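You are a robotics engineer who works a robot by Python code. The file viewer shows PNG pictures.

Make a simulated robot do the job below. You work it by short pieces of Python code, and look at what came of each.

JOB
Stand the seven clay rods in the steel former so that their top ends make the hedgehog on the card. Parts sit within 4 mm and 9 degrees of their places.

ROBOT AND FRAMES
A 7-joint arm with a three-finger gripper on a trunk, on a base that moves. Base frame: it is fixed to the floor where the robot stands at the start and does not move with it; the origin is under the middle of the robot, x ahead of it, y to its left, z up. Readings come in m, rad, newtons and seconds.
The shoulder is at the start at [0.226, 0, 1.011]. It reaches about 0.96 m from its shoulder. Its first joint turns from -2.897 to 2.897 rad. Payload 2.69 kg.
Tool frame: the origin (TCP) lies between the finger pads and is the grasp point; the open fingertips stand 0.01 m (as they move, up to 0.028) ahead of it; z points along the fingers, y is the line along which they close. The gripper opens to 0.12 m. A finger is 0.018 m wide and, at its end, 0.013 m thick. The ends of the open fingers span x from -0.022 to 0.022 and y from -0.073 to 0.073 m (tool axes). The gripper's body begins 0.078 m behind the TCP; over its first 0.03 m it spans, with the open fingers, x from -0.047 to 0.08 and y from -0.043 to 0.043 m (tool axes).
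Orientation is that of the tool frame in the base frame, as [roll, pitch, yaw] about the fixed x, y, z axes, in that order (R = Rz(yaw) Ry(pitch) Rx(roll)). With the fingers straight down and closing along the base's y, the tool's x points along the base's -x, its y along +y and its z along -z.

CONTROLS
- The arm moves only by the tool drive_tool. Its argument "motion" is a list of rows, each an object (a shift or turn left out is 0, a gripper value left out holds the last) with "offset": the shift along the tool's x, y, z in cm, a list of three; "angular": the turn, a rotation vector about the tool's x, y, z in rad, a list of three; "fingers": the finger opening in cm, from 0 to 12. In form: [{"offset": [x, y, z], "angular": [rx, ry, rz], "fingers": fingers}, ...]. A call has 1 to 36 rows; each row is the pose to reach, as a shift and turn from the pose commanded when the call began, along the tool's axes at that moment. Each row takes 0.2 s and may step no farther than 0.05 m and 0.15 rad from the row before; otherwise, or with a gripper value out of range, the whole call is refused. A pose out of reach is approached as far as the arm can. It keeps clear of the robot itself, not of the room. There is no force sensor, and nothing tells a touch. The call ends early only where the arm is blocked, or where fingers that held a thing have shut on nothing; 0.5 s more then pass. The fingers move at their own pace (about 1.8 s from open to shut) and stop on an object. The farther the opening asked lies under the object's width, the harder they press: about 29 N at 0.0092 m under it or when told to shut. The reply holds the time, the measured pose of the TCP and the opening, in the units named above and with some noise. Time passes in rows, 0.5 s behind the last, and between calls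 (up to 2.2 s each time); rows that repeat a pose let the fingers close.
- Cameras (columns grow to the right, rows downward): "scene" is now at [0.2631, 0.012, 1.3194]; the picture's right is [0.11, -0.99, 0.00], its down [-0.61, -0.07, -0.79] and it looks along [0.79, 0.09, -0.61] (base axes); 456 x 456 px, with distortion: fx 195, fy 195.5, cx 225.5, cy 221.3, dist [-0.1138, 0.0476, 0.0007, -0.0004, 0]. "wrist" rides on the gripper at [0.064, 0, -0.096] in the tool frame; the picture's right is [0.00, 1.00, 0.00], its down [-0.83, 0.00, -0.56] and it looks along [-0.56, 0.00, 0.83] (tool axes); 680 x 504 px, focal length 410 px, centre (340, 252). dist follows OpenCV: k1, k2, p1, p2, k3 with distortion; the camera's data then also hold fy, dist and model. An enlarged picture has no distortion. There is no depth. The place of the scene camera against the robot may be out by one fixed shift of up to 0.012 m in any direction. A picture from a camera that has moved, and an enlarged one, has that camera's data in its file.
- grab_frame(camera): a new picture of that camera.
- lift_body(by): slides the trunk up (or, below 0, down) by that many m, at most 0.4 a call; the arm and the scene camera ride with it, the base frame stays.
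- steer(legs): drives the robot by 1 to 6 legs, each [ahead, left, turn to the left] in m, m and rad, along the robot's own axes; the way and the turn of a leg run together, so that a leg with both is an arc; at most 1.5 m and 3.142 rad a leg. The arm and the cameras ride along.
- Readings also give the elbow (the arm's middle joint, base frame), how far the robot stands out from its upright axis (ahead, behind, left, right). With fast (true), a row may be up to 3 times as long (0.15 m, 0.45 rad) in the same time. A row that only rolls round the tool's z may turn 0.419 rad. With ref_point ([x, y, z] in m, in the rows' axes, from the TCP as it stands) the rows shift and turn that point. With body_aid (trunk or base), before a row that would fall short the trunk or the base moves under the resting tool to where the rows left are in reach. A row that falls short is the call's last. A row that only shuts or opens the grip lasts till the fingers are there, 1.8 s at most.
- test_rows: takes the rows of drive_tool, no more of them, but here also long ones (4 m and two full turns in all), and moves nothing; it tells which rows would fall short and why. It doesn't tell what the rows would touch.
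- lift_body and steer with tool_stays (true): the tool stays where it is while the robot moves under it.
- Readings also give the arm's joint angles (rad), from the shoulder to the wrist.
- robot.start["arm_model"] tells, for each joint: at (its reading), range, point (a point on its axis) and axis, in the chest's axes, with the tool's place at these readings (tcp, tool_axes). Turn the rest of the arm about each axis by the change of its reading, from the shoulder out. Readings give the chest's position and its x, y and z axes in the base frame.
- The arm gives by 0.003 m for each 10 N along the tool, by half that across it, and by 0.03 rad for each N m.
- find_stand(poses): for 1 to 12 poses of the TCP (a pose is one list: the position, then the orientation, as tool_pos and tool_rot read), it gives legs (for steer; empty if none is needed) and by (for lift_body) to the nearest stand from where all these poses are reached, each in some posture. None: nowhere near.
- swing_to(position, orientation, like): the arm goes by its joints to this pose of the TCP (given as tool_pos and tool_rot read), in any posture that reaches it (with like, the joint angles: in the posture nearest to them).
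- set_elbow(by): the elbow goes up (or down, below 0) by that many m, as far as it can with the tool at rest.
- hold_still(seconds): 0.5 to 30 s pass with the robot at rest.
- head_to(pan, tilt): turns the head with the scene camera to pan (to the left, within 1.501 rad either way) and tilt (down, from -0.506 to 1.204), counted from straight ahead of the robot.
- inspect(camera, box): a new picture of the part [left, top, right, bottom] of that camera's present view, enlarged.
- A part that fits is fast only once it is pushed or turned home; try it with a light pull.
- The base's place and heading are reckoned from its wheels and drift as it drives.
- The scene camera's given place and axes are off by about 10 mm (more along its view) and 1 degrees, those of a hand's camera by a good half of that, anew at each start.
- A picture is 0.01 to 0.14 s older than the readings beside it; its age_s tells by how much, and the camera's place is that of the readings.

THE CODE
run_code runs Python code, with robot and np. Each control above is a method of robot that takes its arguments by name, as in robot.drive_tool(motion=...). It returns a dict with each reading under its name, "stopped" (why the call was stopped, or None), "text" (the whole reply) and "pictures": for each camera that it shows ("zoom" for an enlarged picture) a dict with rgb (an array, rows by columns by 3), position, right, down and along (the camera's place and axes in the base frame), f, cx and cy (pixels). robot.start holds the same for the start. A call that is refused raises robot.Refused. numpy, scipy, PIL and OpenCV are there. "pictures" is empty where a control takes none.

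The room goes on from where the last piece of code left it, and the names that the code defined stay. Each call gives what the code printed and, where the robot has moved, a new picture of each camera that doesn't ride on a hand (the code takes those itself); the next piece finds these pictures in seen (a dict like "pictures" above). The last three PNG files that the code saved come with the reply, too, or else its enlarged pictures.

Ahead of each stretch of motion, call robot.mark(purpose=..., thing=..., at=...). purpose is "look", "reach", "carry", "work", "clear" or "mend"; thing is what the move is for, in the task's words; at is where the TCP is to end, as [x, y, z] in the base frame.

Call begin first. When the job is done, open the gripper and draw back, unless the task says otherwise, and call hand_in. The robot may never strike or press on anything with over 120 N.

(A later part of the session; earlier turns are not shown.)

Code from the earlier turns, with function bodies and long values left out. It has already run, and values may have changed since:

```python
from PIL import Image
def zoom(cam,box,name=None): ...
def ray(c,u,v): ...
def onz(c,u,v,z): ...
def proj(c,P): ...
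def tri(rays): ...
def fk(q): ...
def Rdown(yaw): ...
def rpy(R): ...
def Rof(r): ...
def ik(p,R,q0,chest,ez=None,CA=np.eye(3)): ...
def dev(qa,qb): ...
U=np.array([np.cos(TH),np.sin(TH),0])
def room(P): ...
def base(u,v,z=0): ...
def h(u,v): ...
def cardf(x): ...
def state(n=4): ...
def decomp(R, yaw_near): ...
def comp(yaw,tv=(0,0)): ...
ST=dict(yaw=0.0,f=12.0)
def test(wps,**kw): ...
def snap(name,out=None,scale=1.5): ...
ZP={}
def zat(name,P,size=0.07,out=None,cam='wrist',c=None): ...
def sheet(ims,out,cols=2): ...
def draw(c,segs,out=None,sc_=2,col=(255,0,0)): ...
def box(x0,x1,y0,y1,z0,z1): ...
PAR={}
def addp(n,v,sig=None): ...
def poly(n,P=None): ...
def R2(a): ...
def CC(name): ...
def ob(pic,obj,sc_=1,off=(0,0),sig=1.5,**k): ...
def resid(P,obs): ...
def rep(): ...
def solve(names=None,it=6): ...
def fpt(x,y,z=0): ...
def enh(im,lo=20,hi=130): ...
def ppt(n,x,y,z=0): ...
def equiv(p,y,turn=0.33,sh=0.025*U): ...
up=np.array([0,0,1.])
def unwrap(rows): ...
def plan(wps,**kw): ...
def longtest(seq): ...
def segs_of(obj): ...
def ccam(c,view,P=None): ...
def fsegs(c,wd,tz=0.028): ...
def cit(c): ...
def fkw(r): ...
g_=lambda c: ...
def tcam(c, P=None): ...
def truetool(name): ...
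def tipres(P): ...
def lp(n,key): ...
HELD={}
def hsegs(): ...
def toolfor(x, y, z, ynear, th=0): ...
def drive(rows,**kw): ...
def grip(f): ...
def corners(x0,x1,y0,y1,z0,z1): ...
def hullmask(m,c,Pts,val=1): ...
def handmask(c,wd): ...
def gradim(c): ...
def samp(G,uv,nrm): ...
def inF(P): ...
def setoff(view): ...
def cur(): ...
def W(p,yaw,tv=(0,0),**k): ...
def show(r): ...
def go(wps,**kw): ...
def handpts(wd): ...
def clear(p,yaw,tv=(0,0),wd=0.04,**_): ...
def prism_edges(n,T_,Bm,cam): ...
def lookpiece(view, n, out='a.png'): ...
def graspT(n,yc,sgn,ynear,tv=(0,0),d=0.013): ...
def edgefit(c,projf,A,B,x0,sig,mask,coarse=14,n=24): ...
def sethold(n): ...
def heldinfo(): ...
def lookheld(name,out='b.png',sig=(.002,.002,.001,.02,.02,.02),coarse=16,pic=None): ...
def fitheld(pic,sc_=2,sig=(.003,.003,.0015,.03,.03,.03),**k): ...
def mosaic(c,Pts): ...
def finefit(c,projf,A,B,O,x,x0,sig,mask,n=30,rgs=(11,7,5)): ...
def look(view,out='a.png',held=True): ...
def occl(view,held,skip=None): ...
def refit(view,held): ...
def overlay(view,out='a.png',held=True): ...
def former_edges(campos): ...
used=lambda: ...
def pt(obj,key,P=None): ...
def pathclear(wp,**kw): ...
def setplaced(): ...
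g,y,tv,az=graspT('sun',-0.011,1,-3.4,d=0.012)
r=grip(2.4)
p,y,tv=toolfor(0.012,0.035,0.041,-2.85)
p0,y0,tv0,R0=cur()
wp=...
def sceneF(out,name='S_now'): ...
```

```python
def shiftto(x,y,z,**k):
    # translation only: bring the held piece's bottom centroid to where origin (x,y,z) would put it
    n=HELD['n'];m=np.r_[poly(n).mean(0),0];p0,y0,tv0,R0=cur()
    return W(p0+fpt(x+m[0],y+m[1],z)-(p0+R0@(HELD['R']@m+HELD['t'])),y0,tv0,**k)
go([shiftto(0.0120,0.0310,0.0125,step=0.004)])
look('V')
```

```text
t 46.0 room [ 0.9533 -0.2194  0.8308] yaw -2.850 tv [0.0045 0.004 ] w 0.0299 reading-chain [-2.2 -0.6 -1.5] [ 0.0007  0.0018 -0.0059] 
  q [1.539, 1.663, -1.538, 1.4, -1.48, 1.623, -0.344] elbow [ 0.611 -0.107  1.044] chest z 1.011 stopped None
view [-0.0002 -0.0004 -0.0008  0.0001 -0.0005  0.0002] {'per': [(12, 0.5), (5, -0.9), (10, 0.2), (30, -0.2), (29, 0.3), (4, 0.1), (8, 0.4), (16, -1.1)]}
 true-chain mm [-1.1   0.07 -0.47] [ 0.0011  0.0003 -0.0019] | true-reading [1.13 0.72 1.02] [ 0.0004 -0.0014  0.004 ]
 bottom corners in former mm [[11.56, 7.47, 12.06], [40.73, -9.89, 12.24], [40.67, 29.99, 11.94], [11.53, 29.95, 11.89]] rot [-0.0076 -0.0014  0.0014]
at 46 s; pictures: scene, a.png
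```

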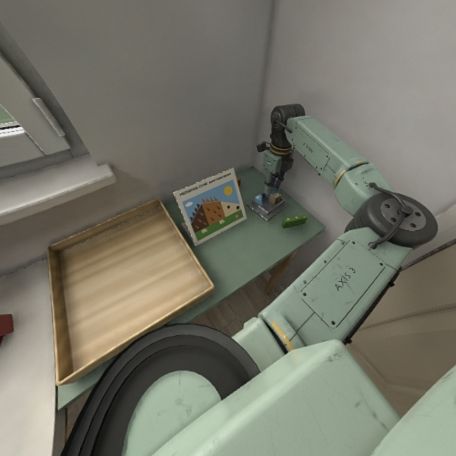

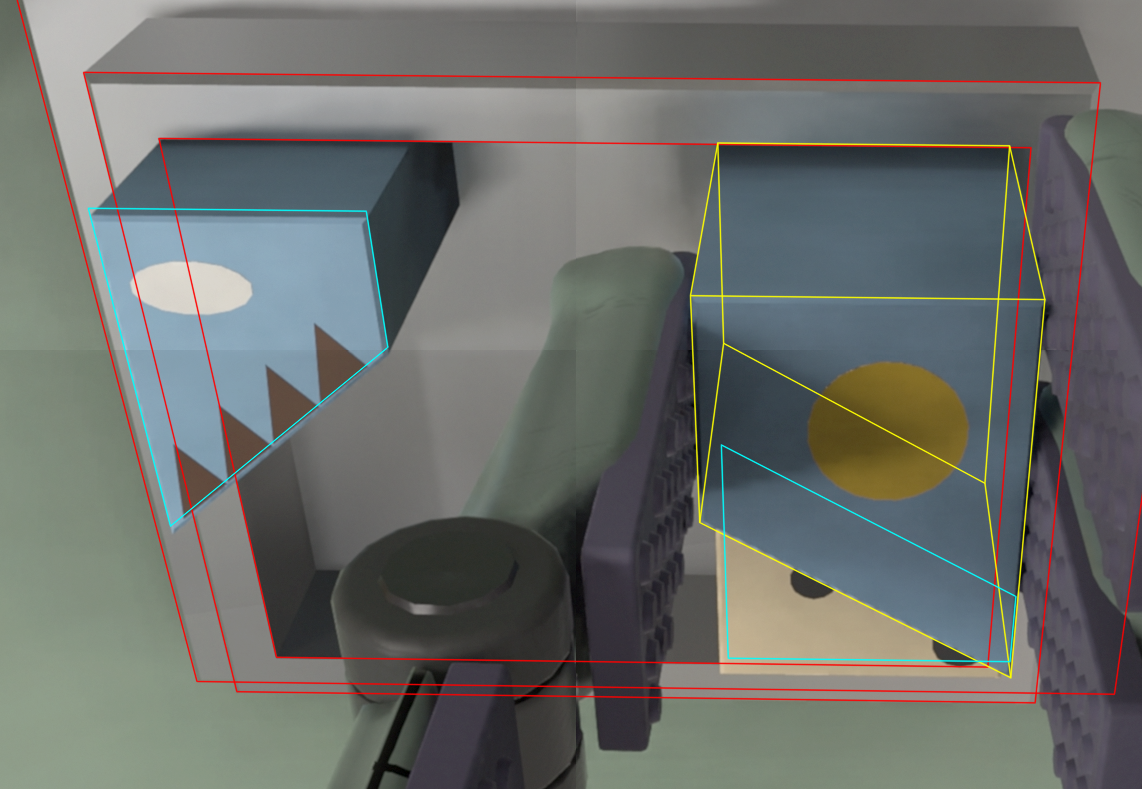

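```python
go([shiftto(0.0126,0.0315,0.005,step=0.005),shiftto(0.0130,0.0320,0.0007,step=0.004)])
look('X')
```

```text
t 47.0 room [ 0.9545 -0.2203  0.819 ] yaw -2.852 tv [0.0056 0.0043] w 0.0299 reading-chain [ 0.6 -0.   0. ] [ 0.0005  0.0017 -0.004 ] 
  q [1.531, 1.649, -1.55, 1.389, -1.491, 1.613, -0.349] elbow [ 0.61  -0.108  1.041] chest z 1.011 stopped None
view [-0.0004 -0.0016  0.0008  0.0005 -0.0003 -0.0003] {'per': [(12, 0.7), (4, -0.7), (11, 0.2), (19, -0.3), (30, 0.3), (6, -0.1), (9, 0.5), (15, -1.4)]}
 true-chain mm [0.25 0.03 1.43] [ 0.0027  0.0007 -0.0008] | true-reading [-0.36  0.04  1.42] [ 0.0022 -0.001   0.0032]
 bottom corners in former mm [[12.9, 9.76, 2.2], [42.05, -7.63, 2.29], [42.02, 32.26, 2.0], [12.89, 32.24, 2.04]] rot [-0.0075  0.0014  0.0007]
at 47 s; pictures: scene, a.png
```

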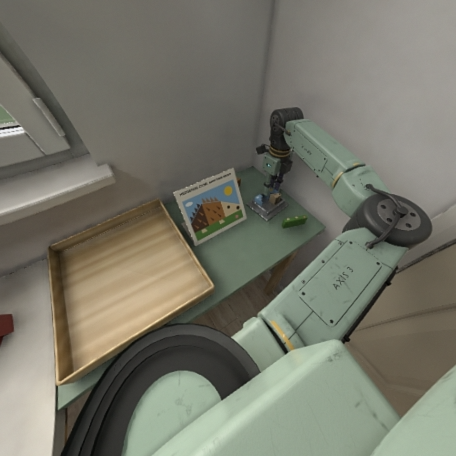

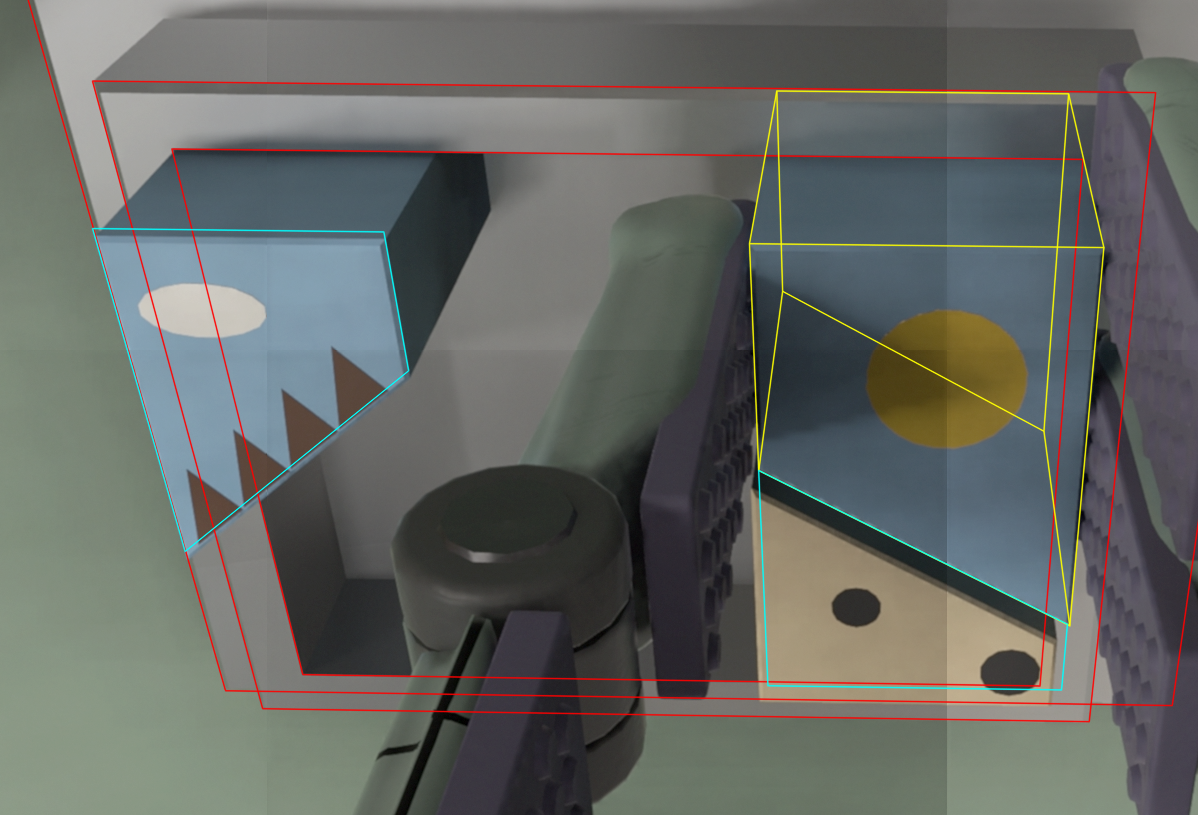

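```python
xd=PAR['po_dark'][2];axd=np.array([np.cos(xd),np.sin(xd)])
for tl in (0,0.05,0.08,0.1,0.12):
    g,y,tv,az=graspT('dark',0.00725,-1,-2.8,-tl*axd,d=0.0125);print(tl,room(g),room(az),clear(g,y,tv),'\n    up .05',clear(g+0.05*up,y,tv))
g,y,tv,az=graspT('dark',0.00725,-1,-2.8,-0.1*axd,d=0.0125)
p0,y0,tv0,_=cur()
longtest([(p0+0.15*up,y0),(g+0.16*up,y,tv),(g,y,tv),(g+0.18*up,y,tv),(fpt(-.03,-.011,0.2),-4.5),(fpt(-.03,-.011,0.05),-5.996,0.1*np.array([np.cos(1.858),np.sin(1.858)]))])
```

```text
0 [1.08   0.0731 0.8101] [ 0.  0. -1.] {'body': [337, 26, 15], 'cam': [384, 0, 113], 'fing': [342, 48, 58], 'wrist': [329, 22, 90]} 
    up .05 {'body': [337, 26, 23], 'cam': [384, 0, 115], 'fing': [342, 48, 49], 'wrist': [329, 22, 140]}
0.05 [1.0789 0.0729 0.81  ] [ 0.0488  0.0107 -0.9988] {'body': [335, 31, 8], 'cam': [383, 5, 106], 'fing': [341, 49, 54], 'wrist': [326, 32, 86]} 
    up .05 {'body': [335, 31, 19], 'cam': [383, 5, 111], 'fing': [341, 49, 45], 'wrist': [326, 32, 136]}
0.08 [1.0783 0.0727 0.81  ] [ 0.0781  0.0171 -0.9968] {'body': [334, 34, 5], 'cam': [382, 9, 102], 'fing': [341, 50, 52], 'wrist': [324, 39, 84]} 
    up .05 {'body': [334, 34, 16], 'cam': [382, 9, 108], 'fing': [341, 50, 43], 'wrist': [324, 39, 134]}
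0.1 [1.0779 0.0726 0.8099] [ 0.0975  0.0214 -0.995 ] {'body': [333, 36, 3], 'cam': [381, 11, 100], 'fing': [340, 50, 50], 'wrist': [323, 43, 82]} 
    up .05 {'body': [333, 36, 14], 'cam': [381, 11, 106], 'fing': [340, 50, 41], 'wrist': [323, 43, 132]}
0.12 [1.0775 0.0725 0.8099] [ 0.1169  0.0256 -0.9928] {'body': [333, 38, 0], 'cam': [381, 13, 97], 'fing': [340, 51, 49], 'wrist': [322, 48, 81]} 
    up .05 {'body': [333, 38, 12], 'cam': [381, 13, 104], 'fing': [340, 51, 39], 'wrist': [322, 48, 131]}
11 every row is in reach
at 47 s; pictures: scene
```

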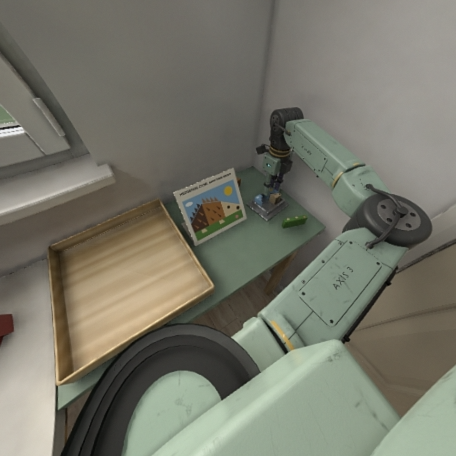

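```python
c=robot.grab_frame(camera='scene')['pictures']['scene'];p0,y0,tv0,R0=cur();uv=proj(ccam(c,'Sx'),p0+0.11*up)[0]
z=zoom('scene',[uv[0]-45,uv[1]-45,uv[0]+45,uv[1]+45])
segs=[g@R0.T+p0 for g in box(-0.033,0.033,-0.043,0.043,-0.14,-0.078)+box(0.05,0.08,-0.015,0.015,-0.115,-0.085)+hsegs()]
sheet([draw(ccam(z,'Sx'),segs)[:,150:800],draw(z,[])[:,150:800]],'a.png')
```

```text
at 47 s; pictures: a.png
```

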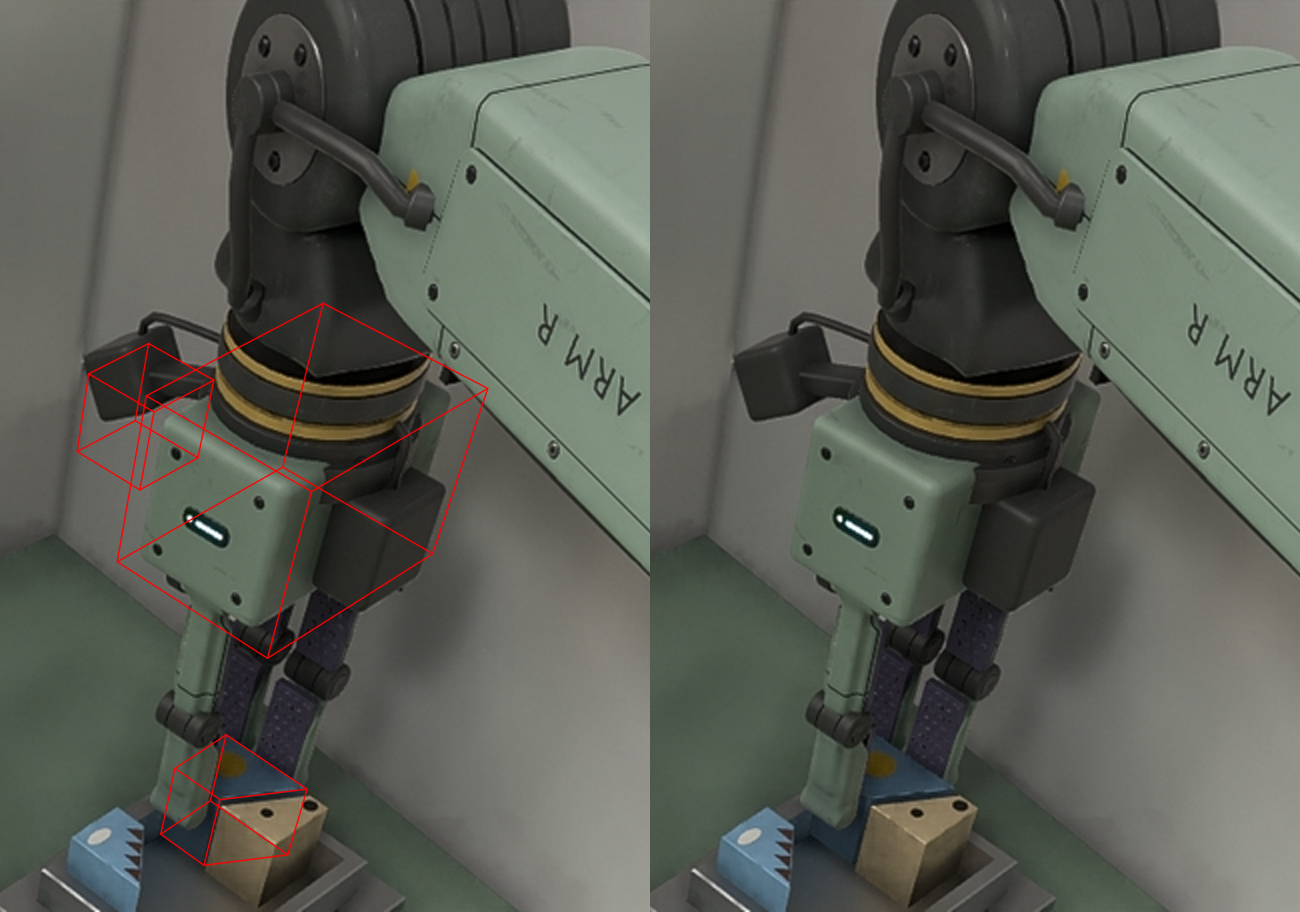

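```python
cs=ccam(z,'Sx')
def intool(uv,ax,val,c=cs,p0=p0,R0=R0,off=150):
    p,d=ray(c,*h(uv[0]+off,uv[1]));p=R0.T@(p-p0);d=R0.T@d;return p+d*(val-p[ax])/d[ax]
print('cam outer',intool((82,363),1,-0.016),'cam low',intool((100,418),1,-0.016),'top',intool((131,377),1,-0.016))
print('body',[intool(uv,1,-0.043) for uv in [(163,415),(290,490),(265,622),(141,553)]])
print('back',[intool(uv,1,-0.018) for uv in [(378,520),(357,610)]],intool((445,485),1,0.018))
pB,RB=truetool('B');print('B cam',[intool(uv,0,0.088,CC('S_hand'),pB,RB,0) for uv in [(272,765),(352,778)]])
def handpts(wd):
    a=wd/2;g=lambda x0,x1,y0,y1,z0,z1:np.array([(x,y,z) for x in np.linspace(x0,x1,5) for y in np.linspace(y0,y1,7) for z in np.linspace(z0,z1,13)])
    return dict(body=np.r_[g(-.033,.033,-.044,.044,-.145,-.078),g(-.048,-.03,-.02,.02,-.13,-.078)],cam=g(.047,.09,-.018,.010,-.128,-.09),fing=np.r_[g(-.012,.012,-a-.022,-a,-.078,0),g(-.025,.025,a,a+.022,-.078,0),g(-.022,.022,-a-.014,a+.014,0,.028)],
      wrist=np.array([(.06*np.cos(t),.06*np.sin(t),z) for t in np.linspace(0,6.28,24) for z in(-.18,-.27)]))
for yc in (0.00725,0.009):
  for tl in (0.08,0.1,0.12,0.14):
    g,y,tv,az=graspT('dark',yc,-1,-2.8,-tl*axd,d=0.0125);print(yc,tl,clear(g,y,tv))
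```

```text
cam outer [ 0.0825 -0.016  -0.118 ] cam low [ 0.0712 -0.016  -0.1027] top [ 0.0609 -0.016  -0.1229]
body [array([ 0.0251, -0.043 , -0.1369]), array([-0.0259, -0.043 , -0.1366]), array([-0.0289, -0.043 , -0.0898]), array([ 0.0237, -0.043 , -0.0865])]
back [array([-0.0431, -0.018 , -0.1242]), array([-0.0452, -0.018 , -0.0917])] [-0.0423  0.018  -0.1205]
B cam [array([ 0.088 ,  0.0093, -0.1262]), array([ 0.088 , -0.0142, -0.1272])]
0.00725 0.08 {'body': [336, 48, 9], 'cam': [387, 0, 102], 'fing': [341, 50, 52], 'wrist': [324, 37, 64]}
0.00725 0.1 {'body': [335, 50, 6], 'cam': [386, 3, 99], 'fing': [340, 50, 50], 'wrist': [323, 41, 62]}
0.00725 0.12 {'body': [335, 52, 3], 'cam': [385, 5, 96], 'fing': [340, 51, 49], 'wrist': [322, 46, 61]}
0.00725 0.14 {'body': [334, 54, 0], 'cam': [385, 7, 94], 'fing': [340, 51, 47], 'wrist': [321, 50, 60]}
0.009 0.08 {'body': [336, 49, 7], 'cam': [386, 2, 100], 'fing': [340, 52, 50], 'wrist': [324, 39, 64]}
0.009 0.1 {'body': [335, 51, 4], 'cam': [385, 4, 97], 'fing': [340, 52, 49], 'wrist': [323, 43, 62]}
0.009 0.12 {'body': [334, 53, 1], 'cam': [385, 7, 95], 'fing': [340, 52, 47], 'wrist': [321, 47, 61]}
0.009 0.14 {'body': [333, 55, -1], 'cam': [384, 9, 92], 'fing': [339, 53, 46], 'wrist': [320, 51, 60]}
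at 47 s; pictures: none, as the robot has not moved
```

```python
def handpts(wd):
    a=wd/2;g=lambda x0,x1,y0,y1,z0,z1:np.array([(x,y,z) for x in np.linspace(x0,x1,5) for y in np.linspace(y0,y1,7) for z in np.linspace(z0,z1,13)])
    return dict(body=np.r_[g(-.031,.031,-.044,.044,-.145,-.078),g(-.047,-.03,-.02,.02,-.13,-.078)],cam=g(.047,.086,-.018,.010,-.125,-.09),fing=np.r_[g(-.012,.012,-a-.022,-a,-.078,0),g(-.025,.025,a,a+.022,-.078,0),g(-.022,.022,-a-.014,a+.014,0,.028+(0.025 if ST.get('hold') else 0))],
      wrist=np.array([(.06*np.cos(t),.06*np.sin(t),z) for t in np.linspace(0,6.28,24) for z in(-.18,-.27)]))
go([shiftto(0.0129,0.0321,0.0004,step=0.004)]);setplaced()
p0,y0,tv0,R0=cur()
robot.mark(purpose='clear',thing='sky rod with the sun',at=(p0+0.03*up).tolist())
grip(3.6)
tvD=-0.105*axd
g,y,tv,az=graspT('dark',0.00725,-1,-2.8,tvD,d=0.0125)
wp=[W(p0+0.03*up,y0,tv0,step=0.02),W(base(0.985,-0.19,0.94),y0,f=3.8),W(base(1.045,-0.08,0.975),y,tv*0.8),W(base(1.06,0.04,0.96),y,tv),W(g+0.085*up-0.012*U,y,tv,step=0.03)]
assert pathclear(wp)>12
robot.mark(purpose='reach',thing='dark rod of the hedgehog\'s rear',at=g.tolist())
go(wp)
lookpiece('Y','dark')
cY=CC('Y')
draw(cY,[[base(1.0085,v,0.918) for v in (-0.05,0.111)],[base(1.1435,v,0.76) for v in (-0.1,0.111)]],'b.png');
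```

```text
t 47.5 room [ 0.9546 -0.2204  0.8187] yaw -2.852 tv [0.0083 0.005 ] w 0.0299 reading-chain [ 0.3 -0.2 -0.8] [-0.0026 -0.0012 -0.0032] 
  q [1.532, 1.649, -1.55, 1.393, -1.492, 1.609, -0.347] elbow [ 0.612 -0.109  1.039] chest z 1.011 stopped None
t 48.1 room [ 0.9546 -0.2204  0.8187] yaw -2.852 tv [0.0083 0.005 ] w 0.036 reading-chain [ 0.  -0.6 -2.6] [-0.0026 -0.0012 -0.0032] 
  q [1.534, 1.646, -1.553, 1.395, -1.494, 1.606, -0.346] elbow [ 0.612 -0.11   1.039] chest z 1.0109 stopped None
14 rows; least clearance mm (right wall, back wall, card) {'body': [46, 64, 47], 'cam': [90, 19, 103], 'fing': [52, 63, 22], 'wrist': [33, 55, 121]}
t 51.5 room [1.0658 0.0726 0.8949] yaw -2.764 tv [ 0.0387 -0.0976] w 0.0386 reading-chain [-0.1 -0.4 -1.7] [-0.0009  0.0007 -0.0008] 
  q [1.239, 1.78, -1.436, 1.819, -1.365, 1.546, 0.302] elbow [ 0.712 -0.081  1.093] chest z 1.0127 stopped None
rod moved by [0.0008 0.0009 0.0004 0.0016] {'n': 78, 'of': 98, 'rms': 0.24, 'shift': [-4.0, -6.0], 'per': [1, 14, 14, 14, 7, 14, 14]}
 true-chain mm [-0.28  0.32 -1.87] [-0.001   0.0003  0.0033] | true-reading [-0.17  0.67 -0.14] [-0.     -0.0004  0.0041]
at 52 s; pictures: scene, a.png, b.png
```

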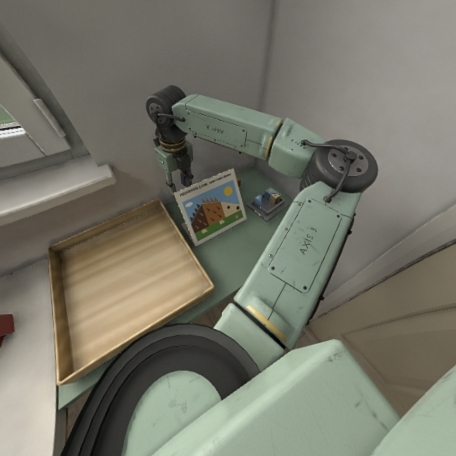

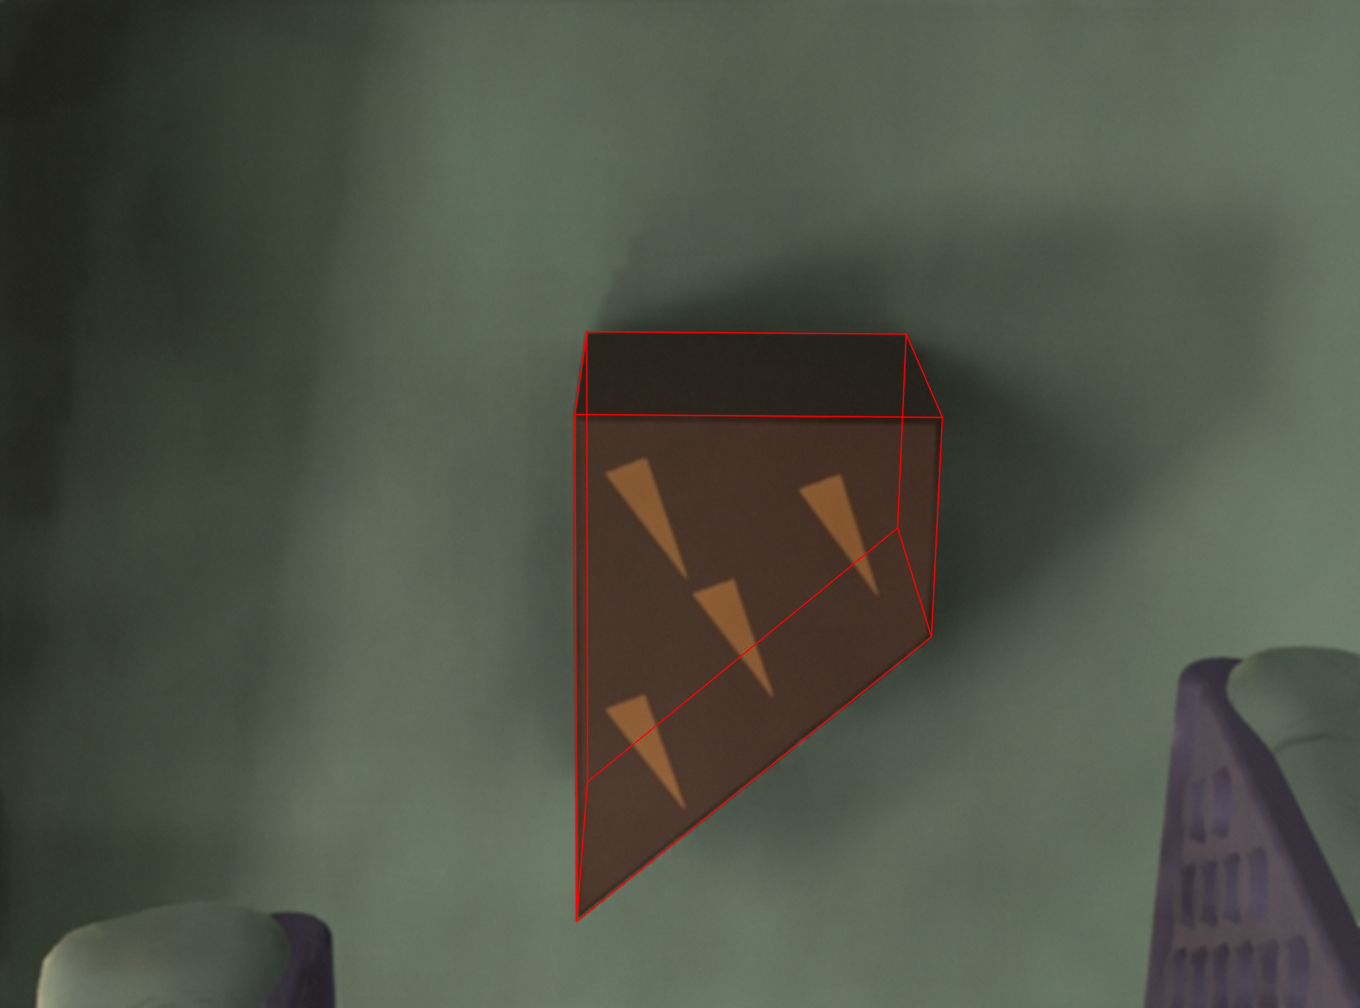

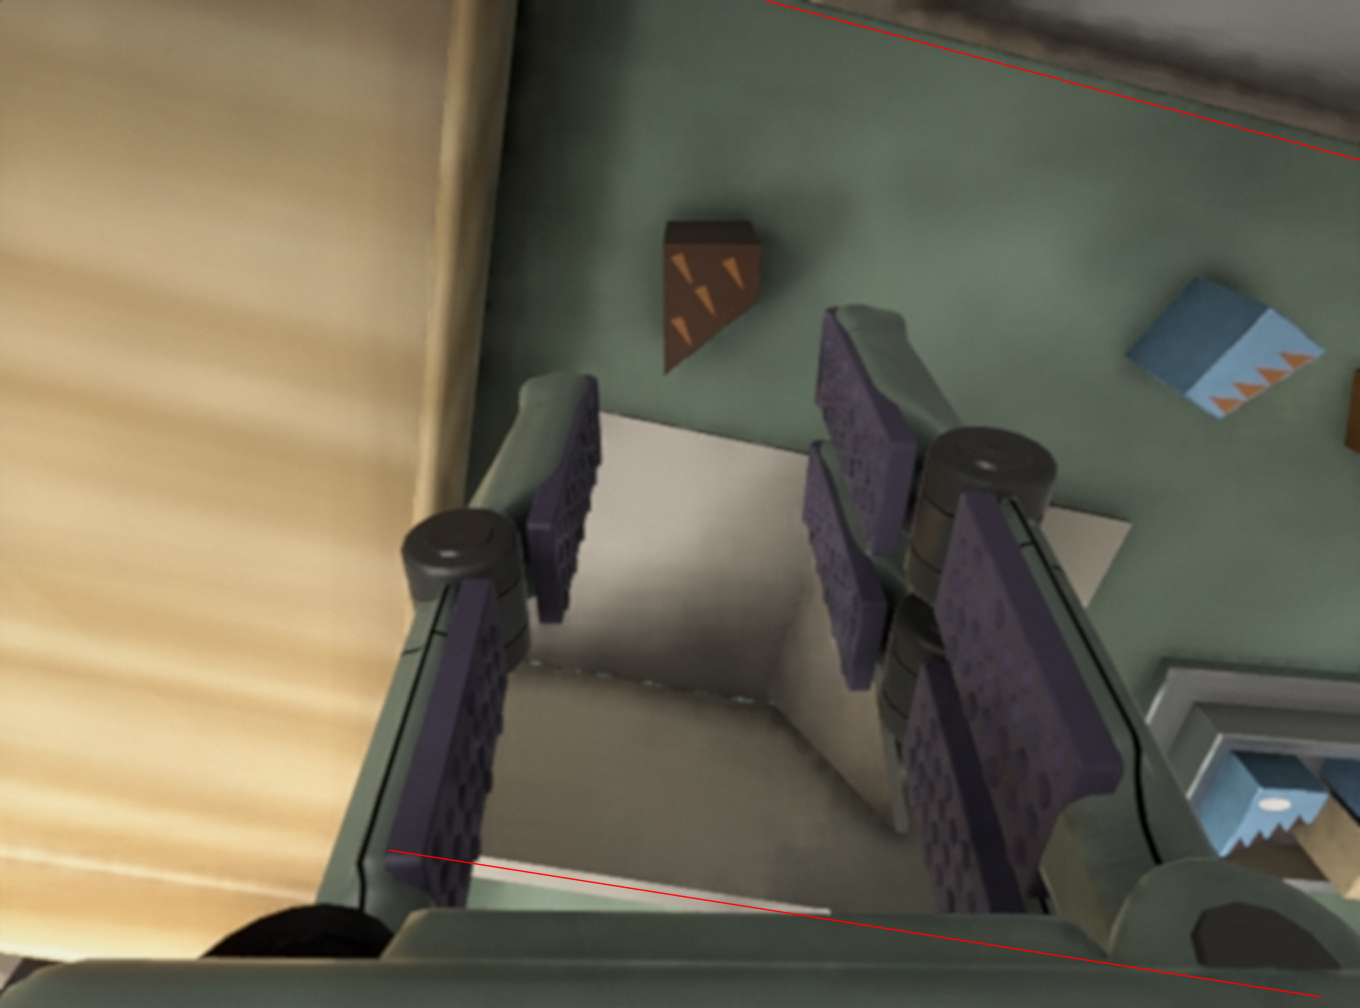

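```python
tvD=-0.095*axd
g,y,tv,az=graspT('dark',0.00725,-1,-2.8,tvD,d=0.0125)
wp=[W(g+0.045*up-0.003*U,y,tv,step=0.025),W(g+0.017*up,y,tv,step=0.015,f=3.6)]
assert pathclear(wp)>3
go(wp);lookpiece('Z','dark')
```

```text
5 rows; least clearance mm (right wall, back wall, card) {'body': [336, 50, 10], 'cam': [387, 5, 102], 'fing': [342, 50, 35], 'wrist': [324, 40, 80]}
t 52.9 room [1.0789 0.0734 0.827 ] yaw -2.762 tv [ 0.035  -0.0883] w 0.0358 reading-chain [-0.7  0.1  0. ] [ 0.0011 -0.0007 -0.0023] 
  q [1.203, 1.705, -1.552, 1.808, -1.466, 1.466, 0.309] elbow [ 0.724 -0.079  1.062] chest z 1.0127 stopped None
rod moved by [ 0.0002 -0.0018 -0.0004 -0.0009] {'n': 98, 'of': 98, 'rms': 0.34, 'shift': [12.0, 2.0], 'per': [14, 14, 14, 14, 14, 14, 14]}
 true-chain mm [ 0.6  -1.6  -0.14] [-0.0004 -0.0031  0.0011] | true-reading [ 1.32 -1.74 -0.18] [-0.0015 -0.0024  0.0034]
at 53 s; pictures: scene, a.png
```

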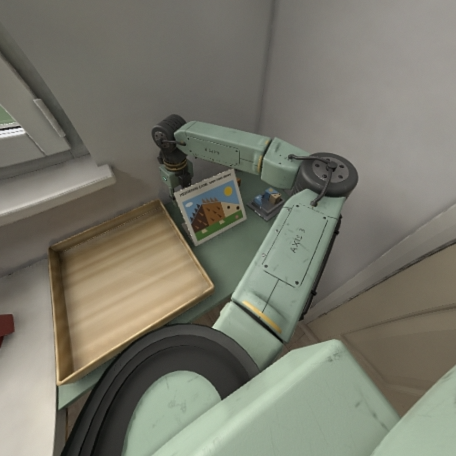

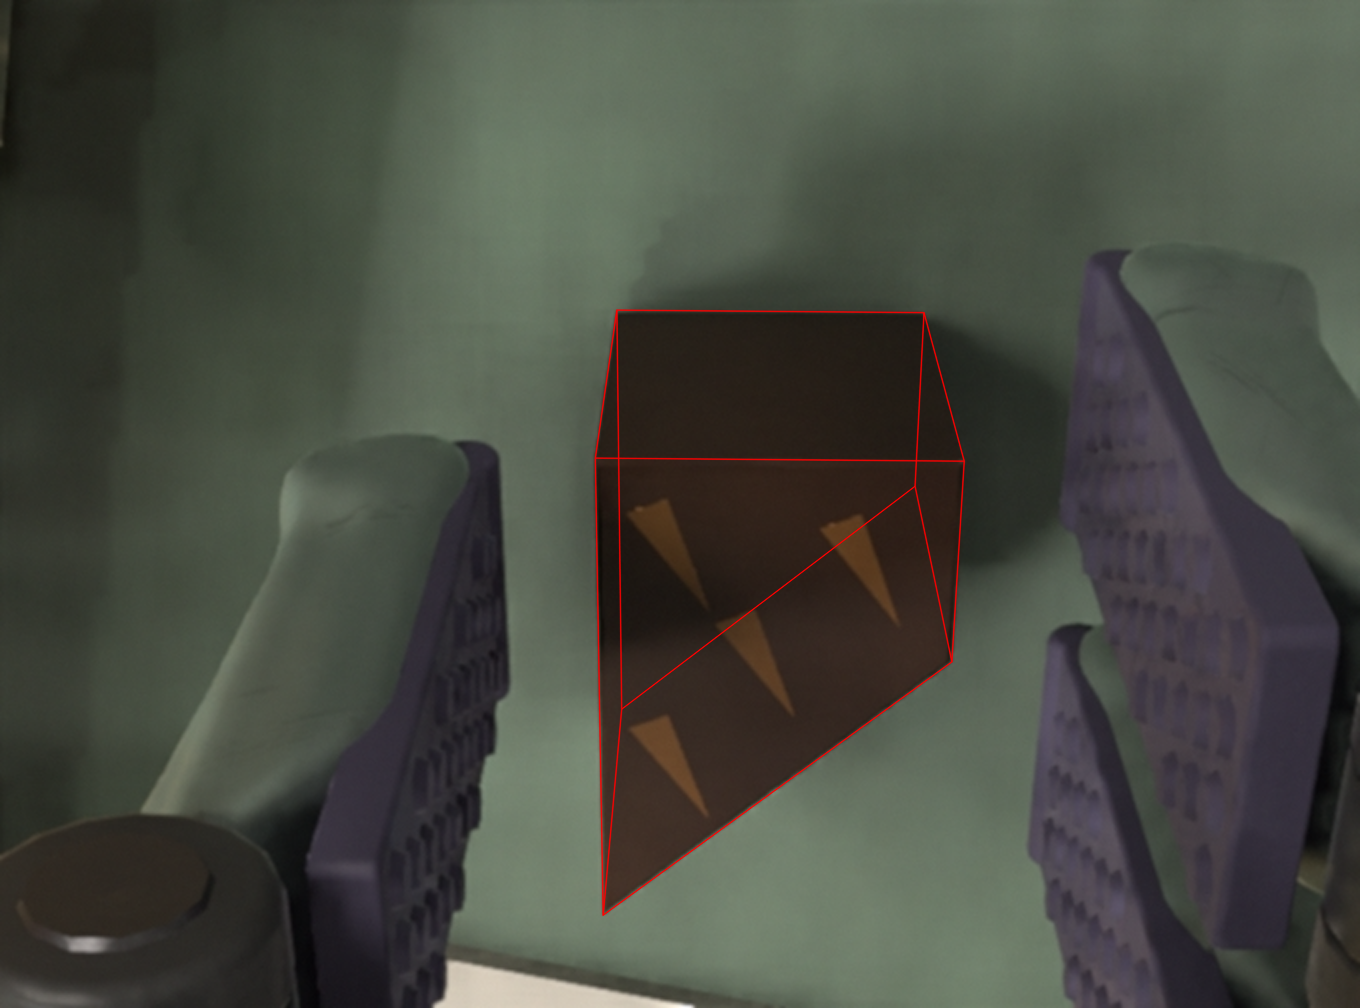

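```python
g,y,tv,az=graspT('dark',0.00725,-1,-2.8,tvD,d=0.009)
go([W(g,y,tv,f=3.1,step=0.009)])
r=grip(1.95)
sethold('dark');lookheld('D1_h','a.png')
```

```text
t 53.8 room [1.0787 0.0716 0.8134] yaw -2.763 tv [ 0.035  -0.0883] w 0.0308 reading-chain [ 0.2  1.2 -0.8] [ 0.001  -0.0007 -0.0014] 
  q [1.203, 1.689, -1.573, 1.813, -1.487, 1.447, 0.311] elbow [ 0.725 -0.082  1.054] chest z 1.0127 stopped None
t 54.8 room [1.0787 0.0716 0.8134] yaw -2.763 tv [ 0.035  -0.0883] w 0.0244 reading-chain [ 0.4 -1.2  0.4] [-0.001  -0.0015 -0.0016] 
  q [1.206, 1.688, -1.573, 1.813, -1.487, 1.447, 0.311] elbow [ 0.727 -0.083  1.051] chest z 1.0127 stopped None
held moved [ 0.0001 -0.0001  0.0003  0.0021 -0.0076  0.0047] {'n': 89, 'of': 98, 'rms': 0.49, 'shift': [-1.0, -2.0], 'per': [11, 14, 13, 14, 12, 12, 13]}
 held rot [ 0.0024 -0.1026  0.0046] top [[7.7, 12.1, 20.2], [7.8, -12.1, 20.1], [-27.0, -12.3, 16.5], [-6.7, 12.1, 18.7]]
at 55 s; pictures: scene, a.png
```

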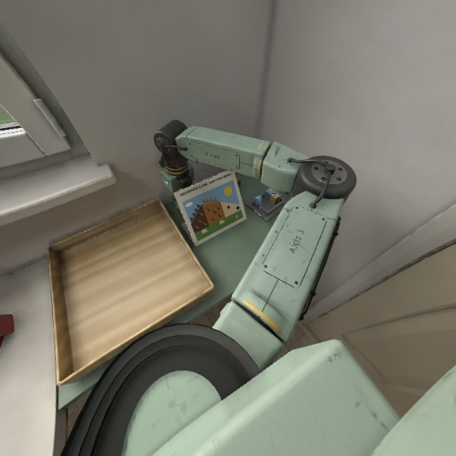

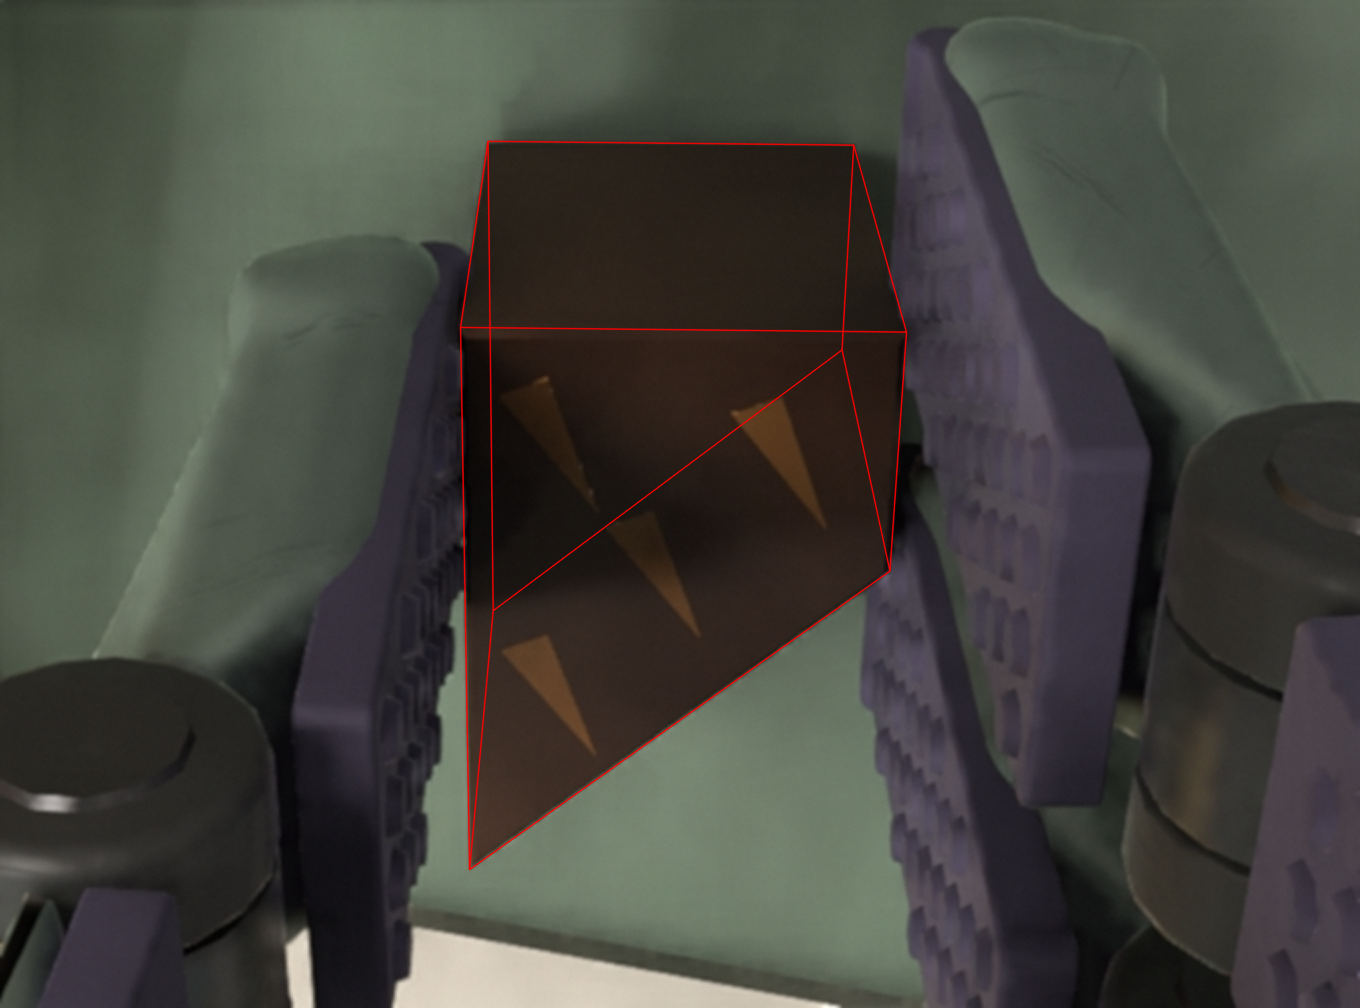

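```python
ST['hold']=True
p,y,tv=toolfor(-0.0385,-0.0265,0.027,-5.9,th=0.1);p0,y0,tv0,R0=cur();print(room(p),y,tv)
wp=[W(p0+0.04*up-0.003*U,y0,tv0,step=0.02),W(p0+0.11*up-0.012*U,y0,tv0),W(base(1.055,0.055,1.0),y0-0.3,tv0),W(base(0.96,-0.08,0.995),y0-1.7,(0,0)),W(base(0.915,-0.165,0.90),y+0.25,tv),W(p,y,tv,step=0.03)]
assert pathclear(wp)>3
robot.mark(purpose='carry',thing='dark rod of the hedgehog\'s rear',at=toolfor(-0.042,-0.017,0,-6)[0].tolist())
go(wp)
lookheld('D2_h',sig=(.001,.001,.0005,.01,.01,.01));look('D2')
```

```text
[ 0.9107 -0.1702  0.8484] -5.890229005410727 [-0.0369  0.0958]
29 rows; least clearance mm (right wall, back wall, card) {'body': [97, 51, 9], 'cam': [93, 6, 101], 'fing': [112, 52, 23], 'wrist': [89, 40, 78]}
t 61.1 room [ 0.9107 -0.1702  0.8484] yaw -5.890 tv [-0.0369  0.0958] w 0.0244 reading-chain [-2.6  1.4  0.2] [-0.0011 -0.     -0.0044] 
  q [1.628, 1.861, -1.66, 1.646, -1.318, 1.562, 2.822] elbow [ 0.58  -0.094  1.113] chest z 1.0116 stopped None
held moved [-0.0001 -0.      0.0001 -0.0005  0.0015 -0.0008] {'n': 94, 'of': 98, 'rms': 0.42, 'shift': [0.0, 0.0], 'per': [14, 14, 14, 14, 13, 12, 13]}
 held rot [ 0.0018 -0.1012  0.0039] top [[7.7, 12.1, 20.2], [7.8, -12.2, 20.2], [-27.0, -12.3, 16.7], [-6.7, 12.0, 18.8]]
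view [ 0.0004 -0.0007 -0.0012 -0.0001 -0.0007  0.0008] {'per': [(30, 0.0), (30, -0.3), (30, -0.0), (5, 0.5), (8, 0.7), (30, -0.4), (1, -0.9), (3, 2.0), (5, -4.3)]}
 true-chain mm [-0.97  1.53  1.56] [-0.001   0.0001 -0.0006] | true-reading [1.61 0.13 1.31] [0.0001 0.0001 0.0037]
 bottom corners in former mm [[-40.19, -27.01, 28.5], [-16.04, -24.59, 28.5], [-19.54, 10.21, 28.44], [-41.64, -12.61, 28.47]] rot [-0.0019 -0.0003  0.1001]
at 61 s; pictures: scene, b.png, a.png
```

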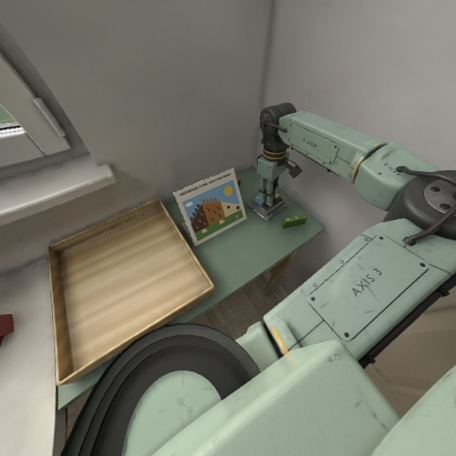

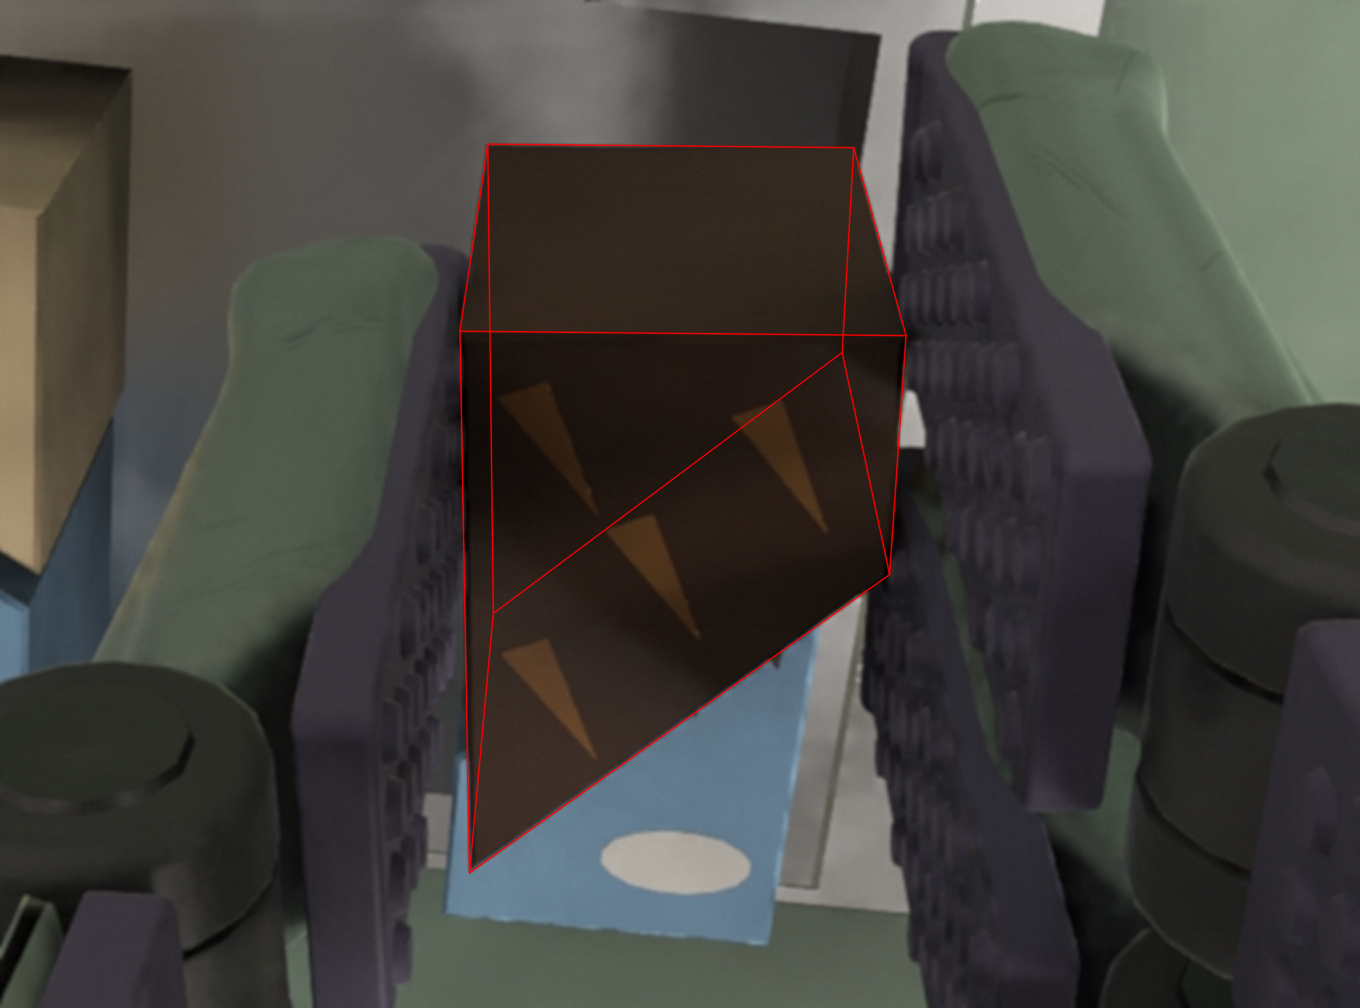

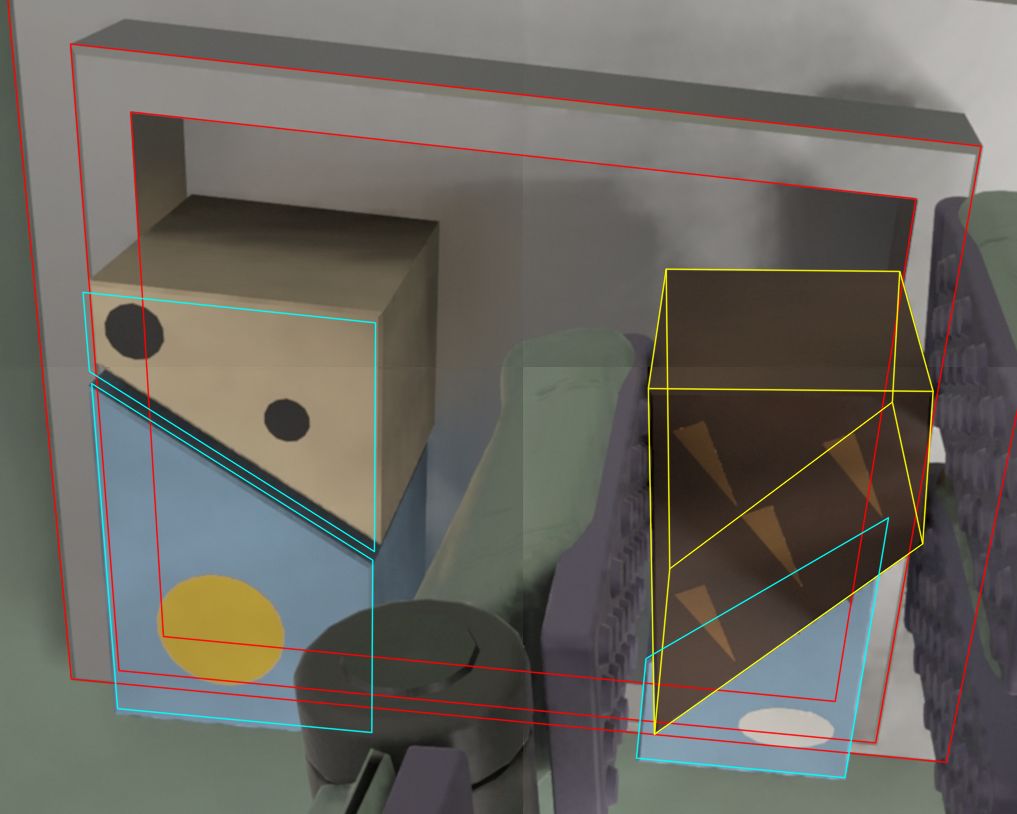

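```python
go([W(*toolfor(-0.0386,-0.0262,0.021,-5.9,th=0.1),step=0.006),W(*toolfor(-0.0387,-0.026,0.0155,-5.9,th=0.1),step=0.005),W(*toolfor(-0.0405,-0.0255,0.013,-5.9,th=0.1),step=0.002)])
look('D3')
```

```text
t 62.4 room [ 0.9113 -0.1681  0.8344] yaw -5.891 tv [-0.0368  0.0942] w 0.0244 reading-chain [-1.5 -0.3 -1.9] [-0.0035  0.0017 -0.0034] 
  q [1.625, 1.831, -1.67, 1.653, -1.347, 1.553, 2.833] elbow [ 0.58  -0.096  1.103] chest z 1.0115 stopped None
view [-0.0002  0.0002 -0.0015 -0.     -0.0007  0.0002] {'per': [(29, 0.3), (29, -0.2), (30, -0.2), (6, 0.5), (9, 0.5), (29, -0.5), (3, 0.0), (4, -7.4)]}
 true-chain mm [-0.41  0.01 -0.67] [-0.0011  0.0021  0.    ] | true-reading [1.07 0.3  1.27] [0.0024 0.0005 0.0034]
 bottom corners in former mm [[-40.6, -26.02, 12.35], [-16.45, -23.59, 12.36], [-19.94, 11.2, 12.28], [-42.05, -11.61, 12.32]] rot [-0.0024 -0.0003  0.1   ]
at 62 s; pictures: scene, a.png
```

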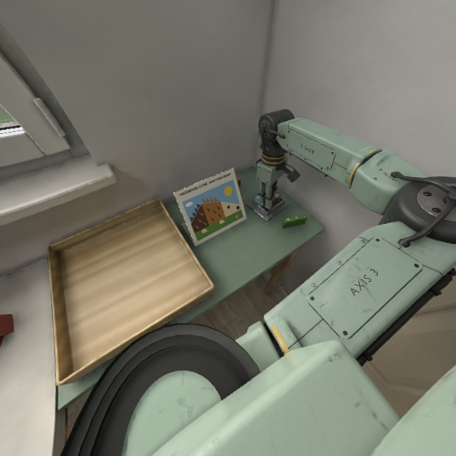

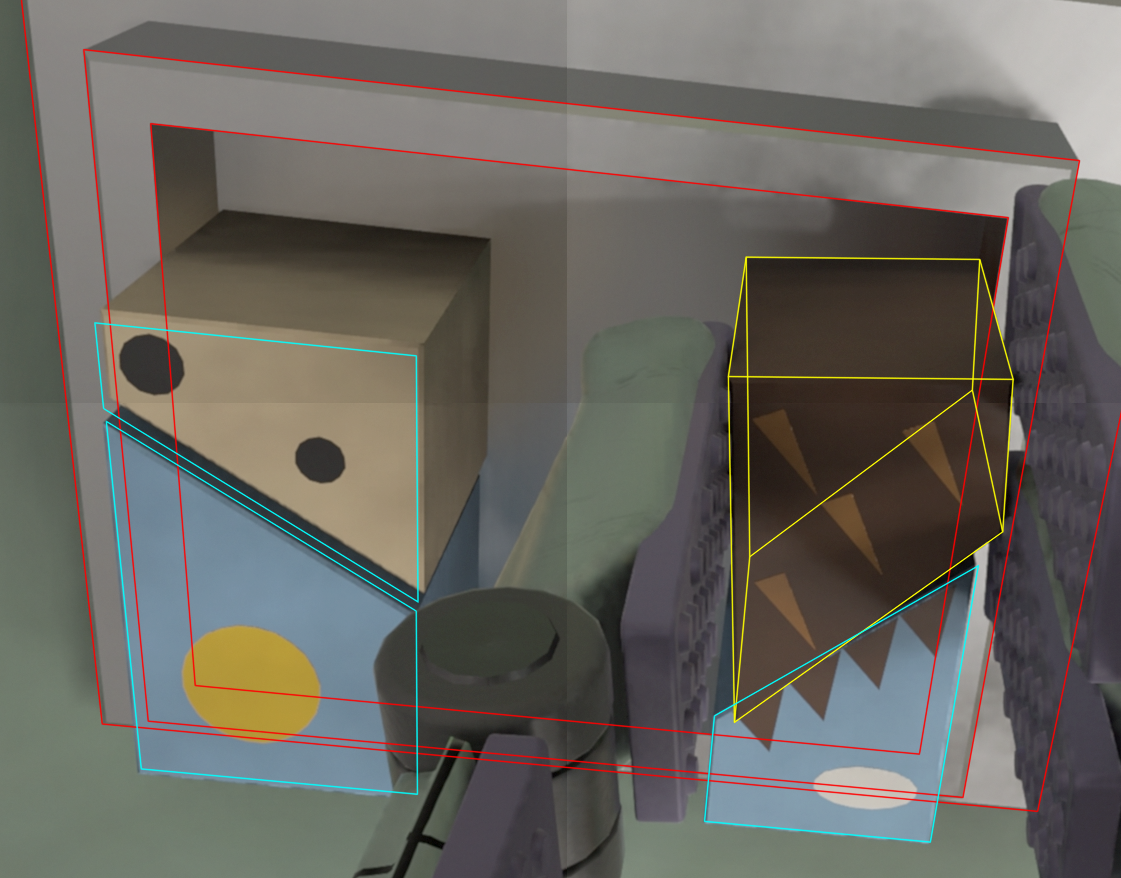

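```python
go([W(*toolfor(-0.0405,-0.025,0.005,-5.9,th=0.1),step=0.005),W(*toolfor(-0.0411,-0.0215,0.0018,-5.9,th=0.06),step=0.004),W(*toolfor(-0.0421,-0.0170,0.0008,-5.9,th=0.0),step=0.003)])
look('D4')
```

```text
t 63.6 room [ 0.9185 -0.1666  0.8222] yaw -5.991 tv [-0.0272  0.0974] w 0.0244 reading-chain [-1.1  0.3 -0.9] [-0.0024 -0.0009 -0.0024] 
  q [1.599, 1.819, -1.693, 1.632, -1.349, 1.538, 2.934] elbow [ 0.586 -0.098  1.094] chest z 1.0115 stopped None
view [ 0.0009  0.     -0.0014 -0.0002  0.0004 -0.0011] {'per': [(29, -0.2), (30, -0.2), (30, 0.3), (6, -0.3), (9, 0.2), (13, -4.5), (2, 8.3), (7, -0.2)]}
 true-chain mm [0.24 0.56 1.08] [-0.0024 -0.0003 -0.    ] | true-reading [1.3  0.3  2.01] [0.     0.0006 0.0024]
 bottom corners in former mm [[-42.44, -16.63, 1.85], [-18.17, -16.63, 1.91], [-18.17, 18.33, 1.9], [-42.44, -2.15, 1.85]] rot [-0.0004 -0.0024 -0.    ]
at 64 s; pictures: scene, a.png
```

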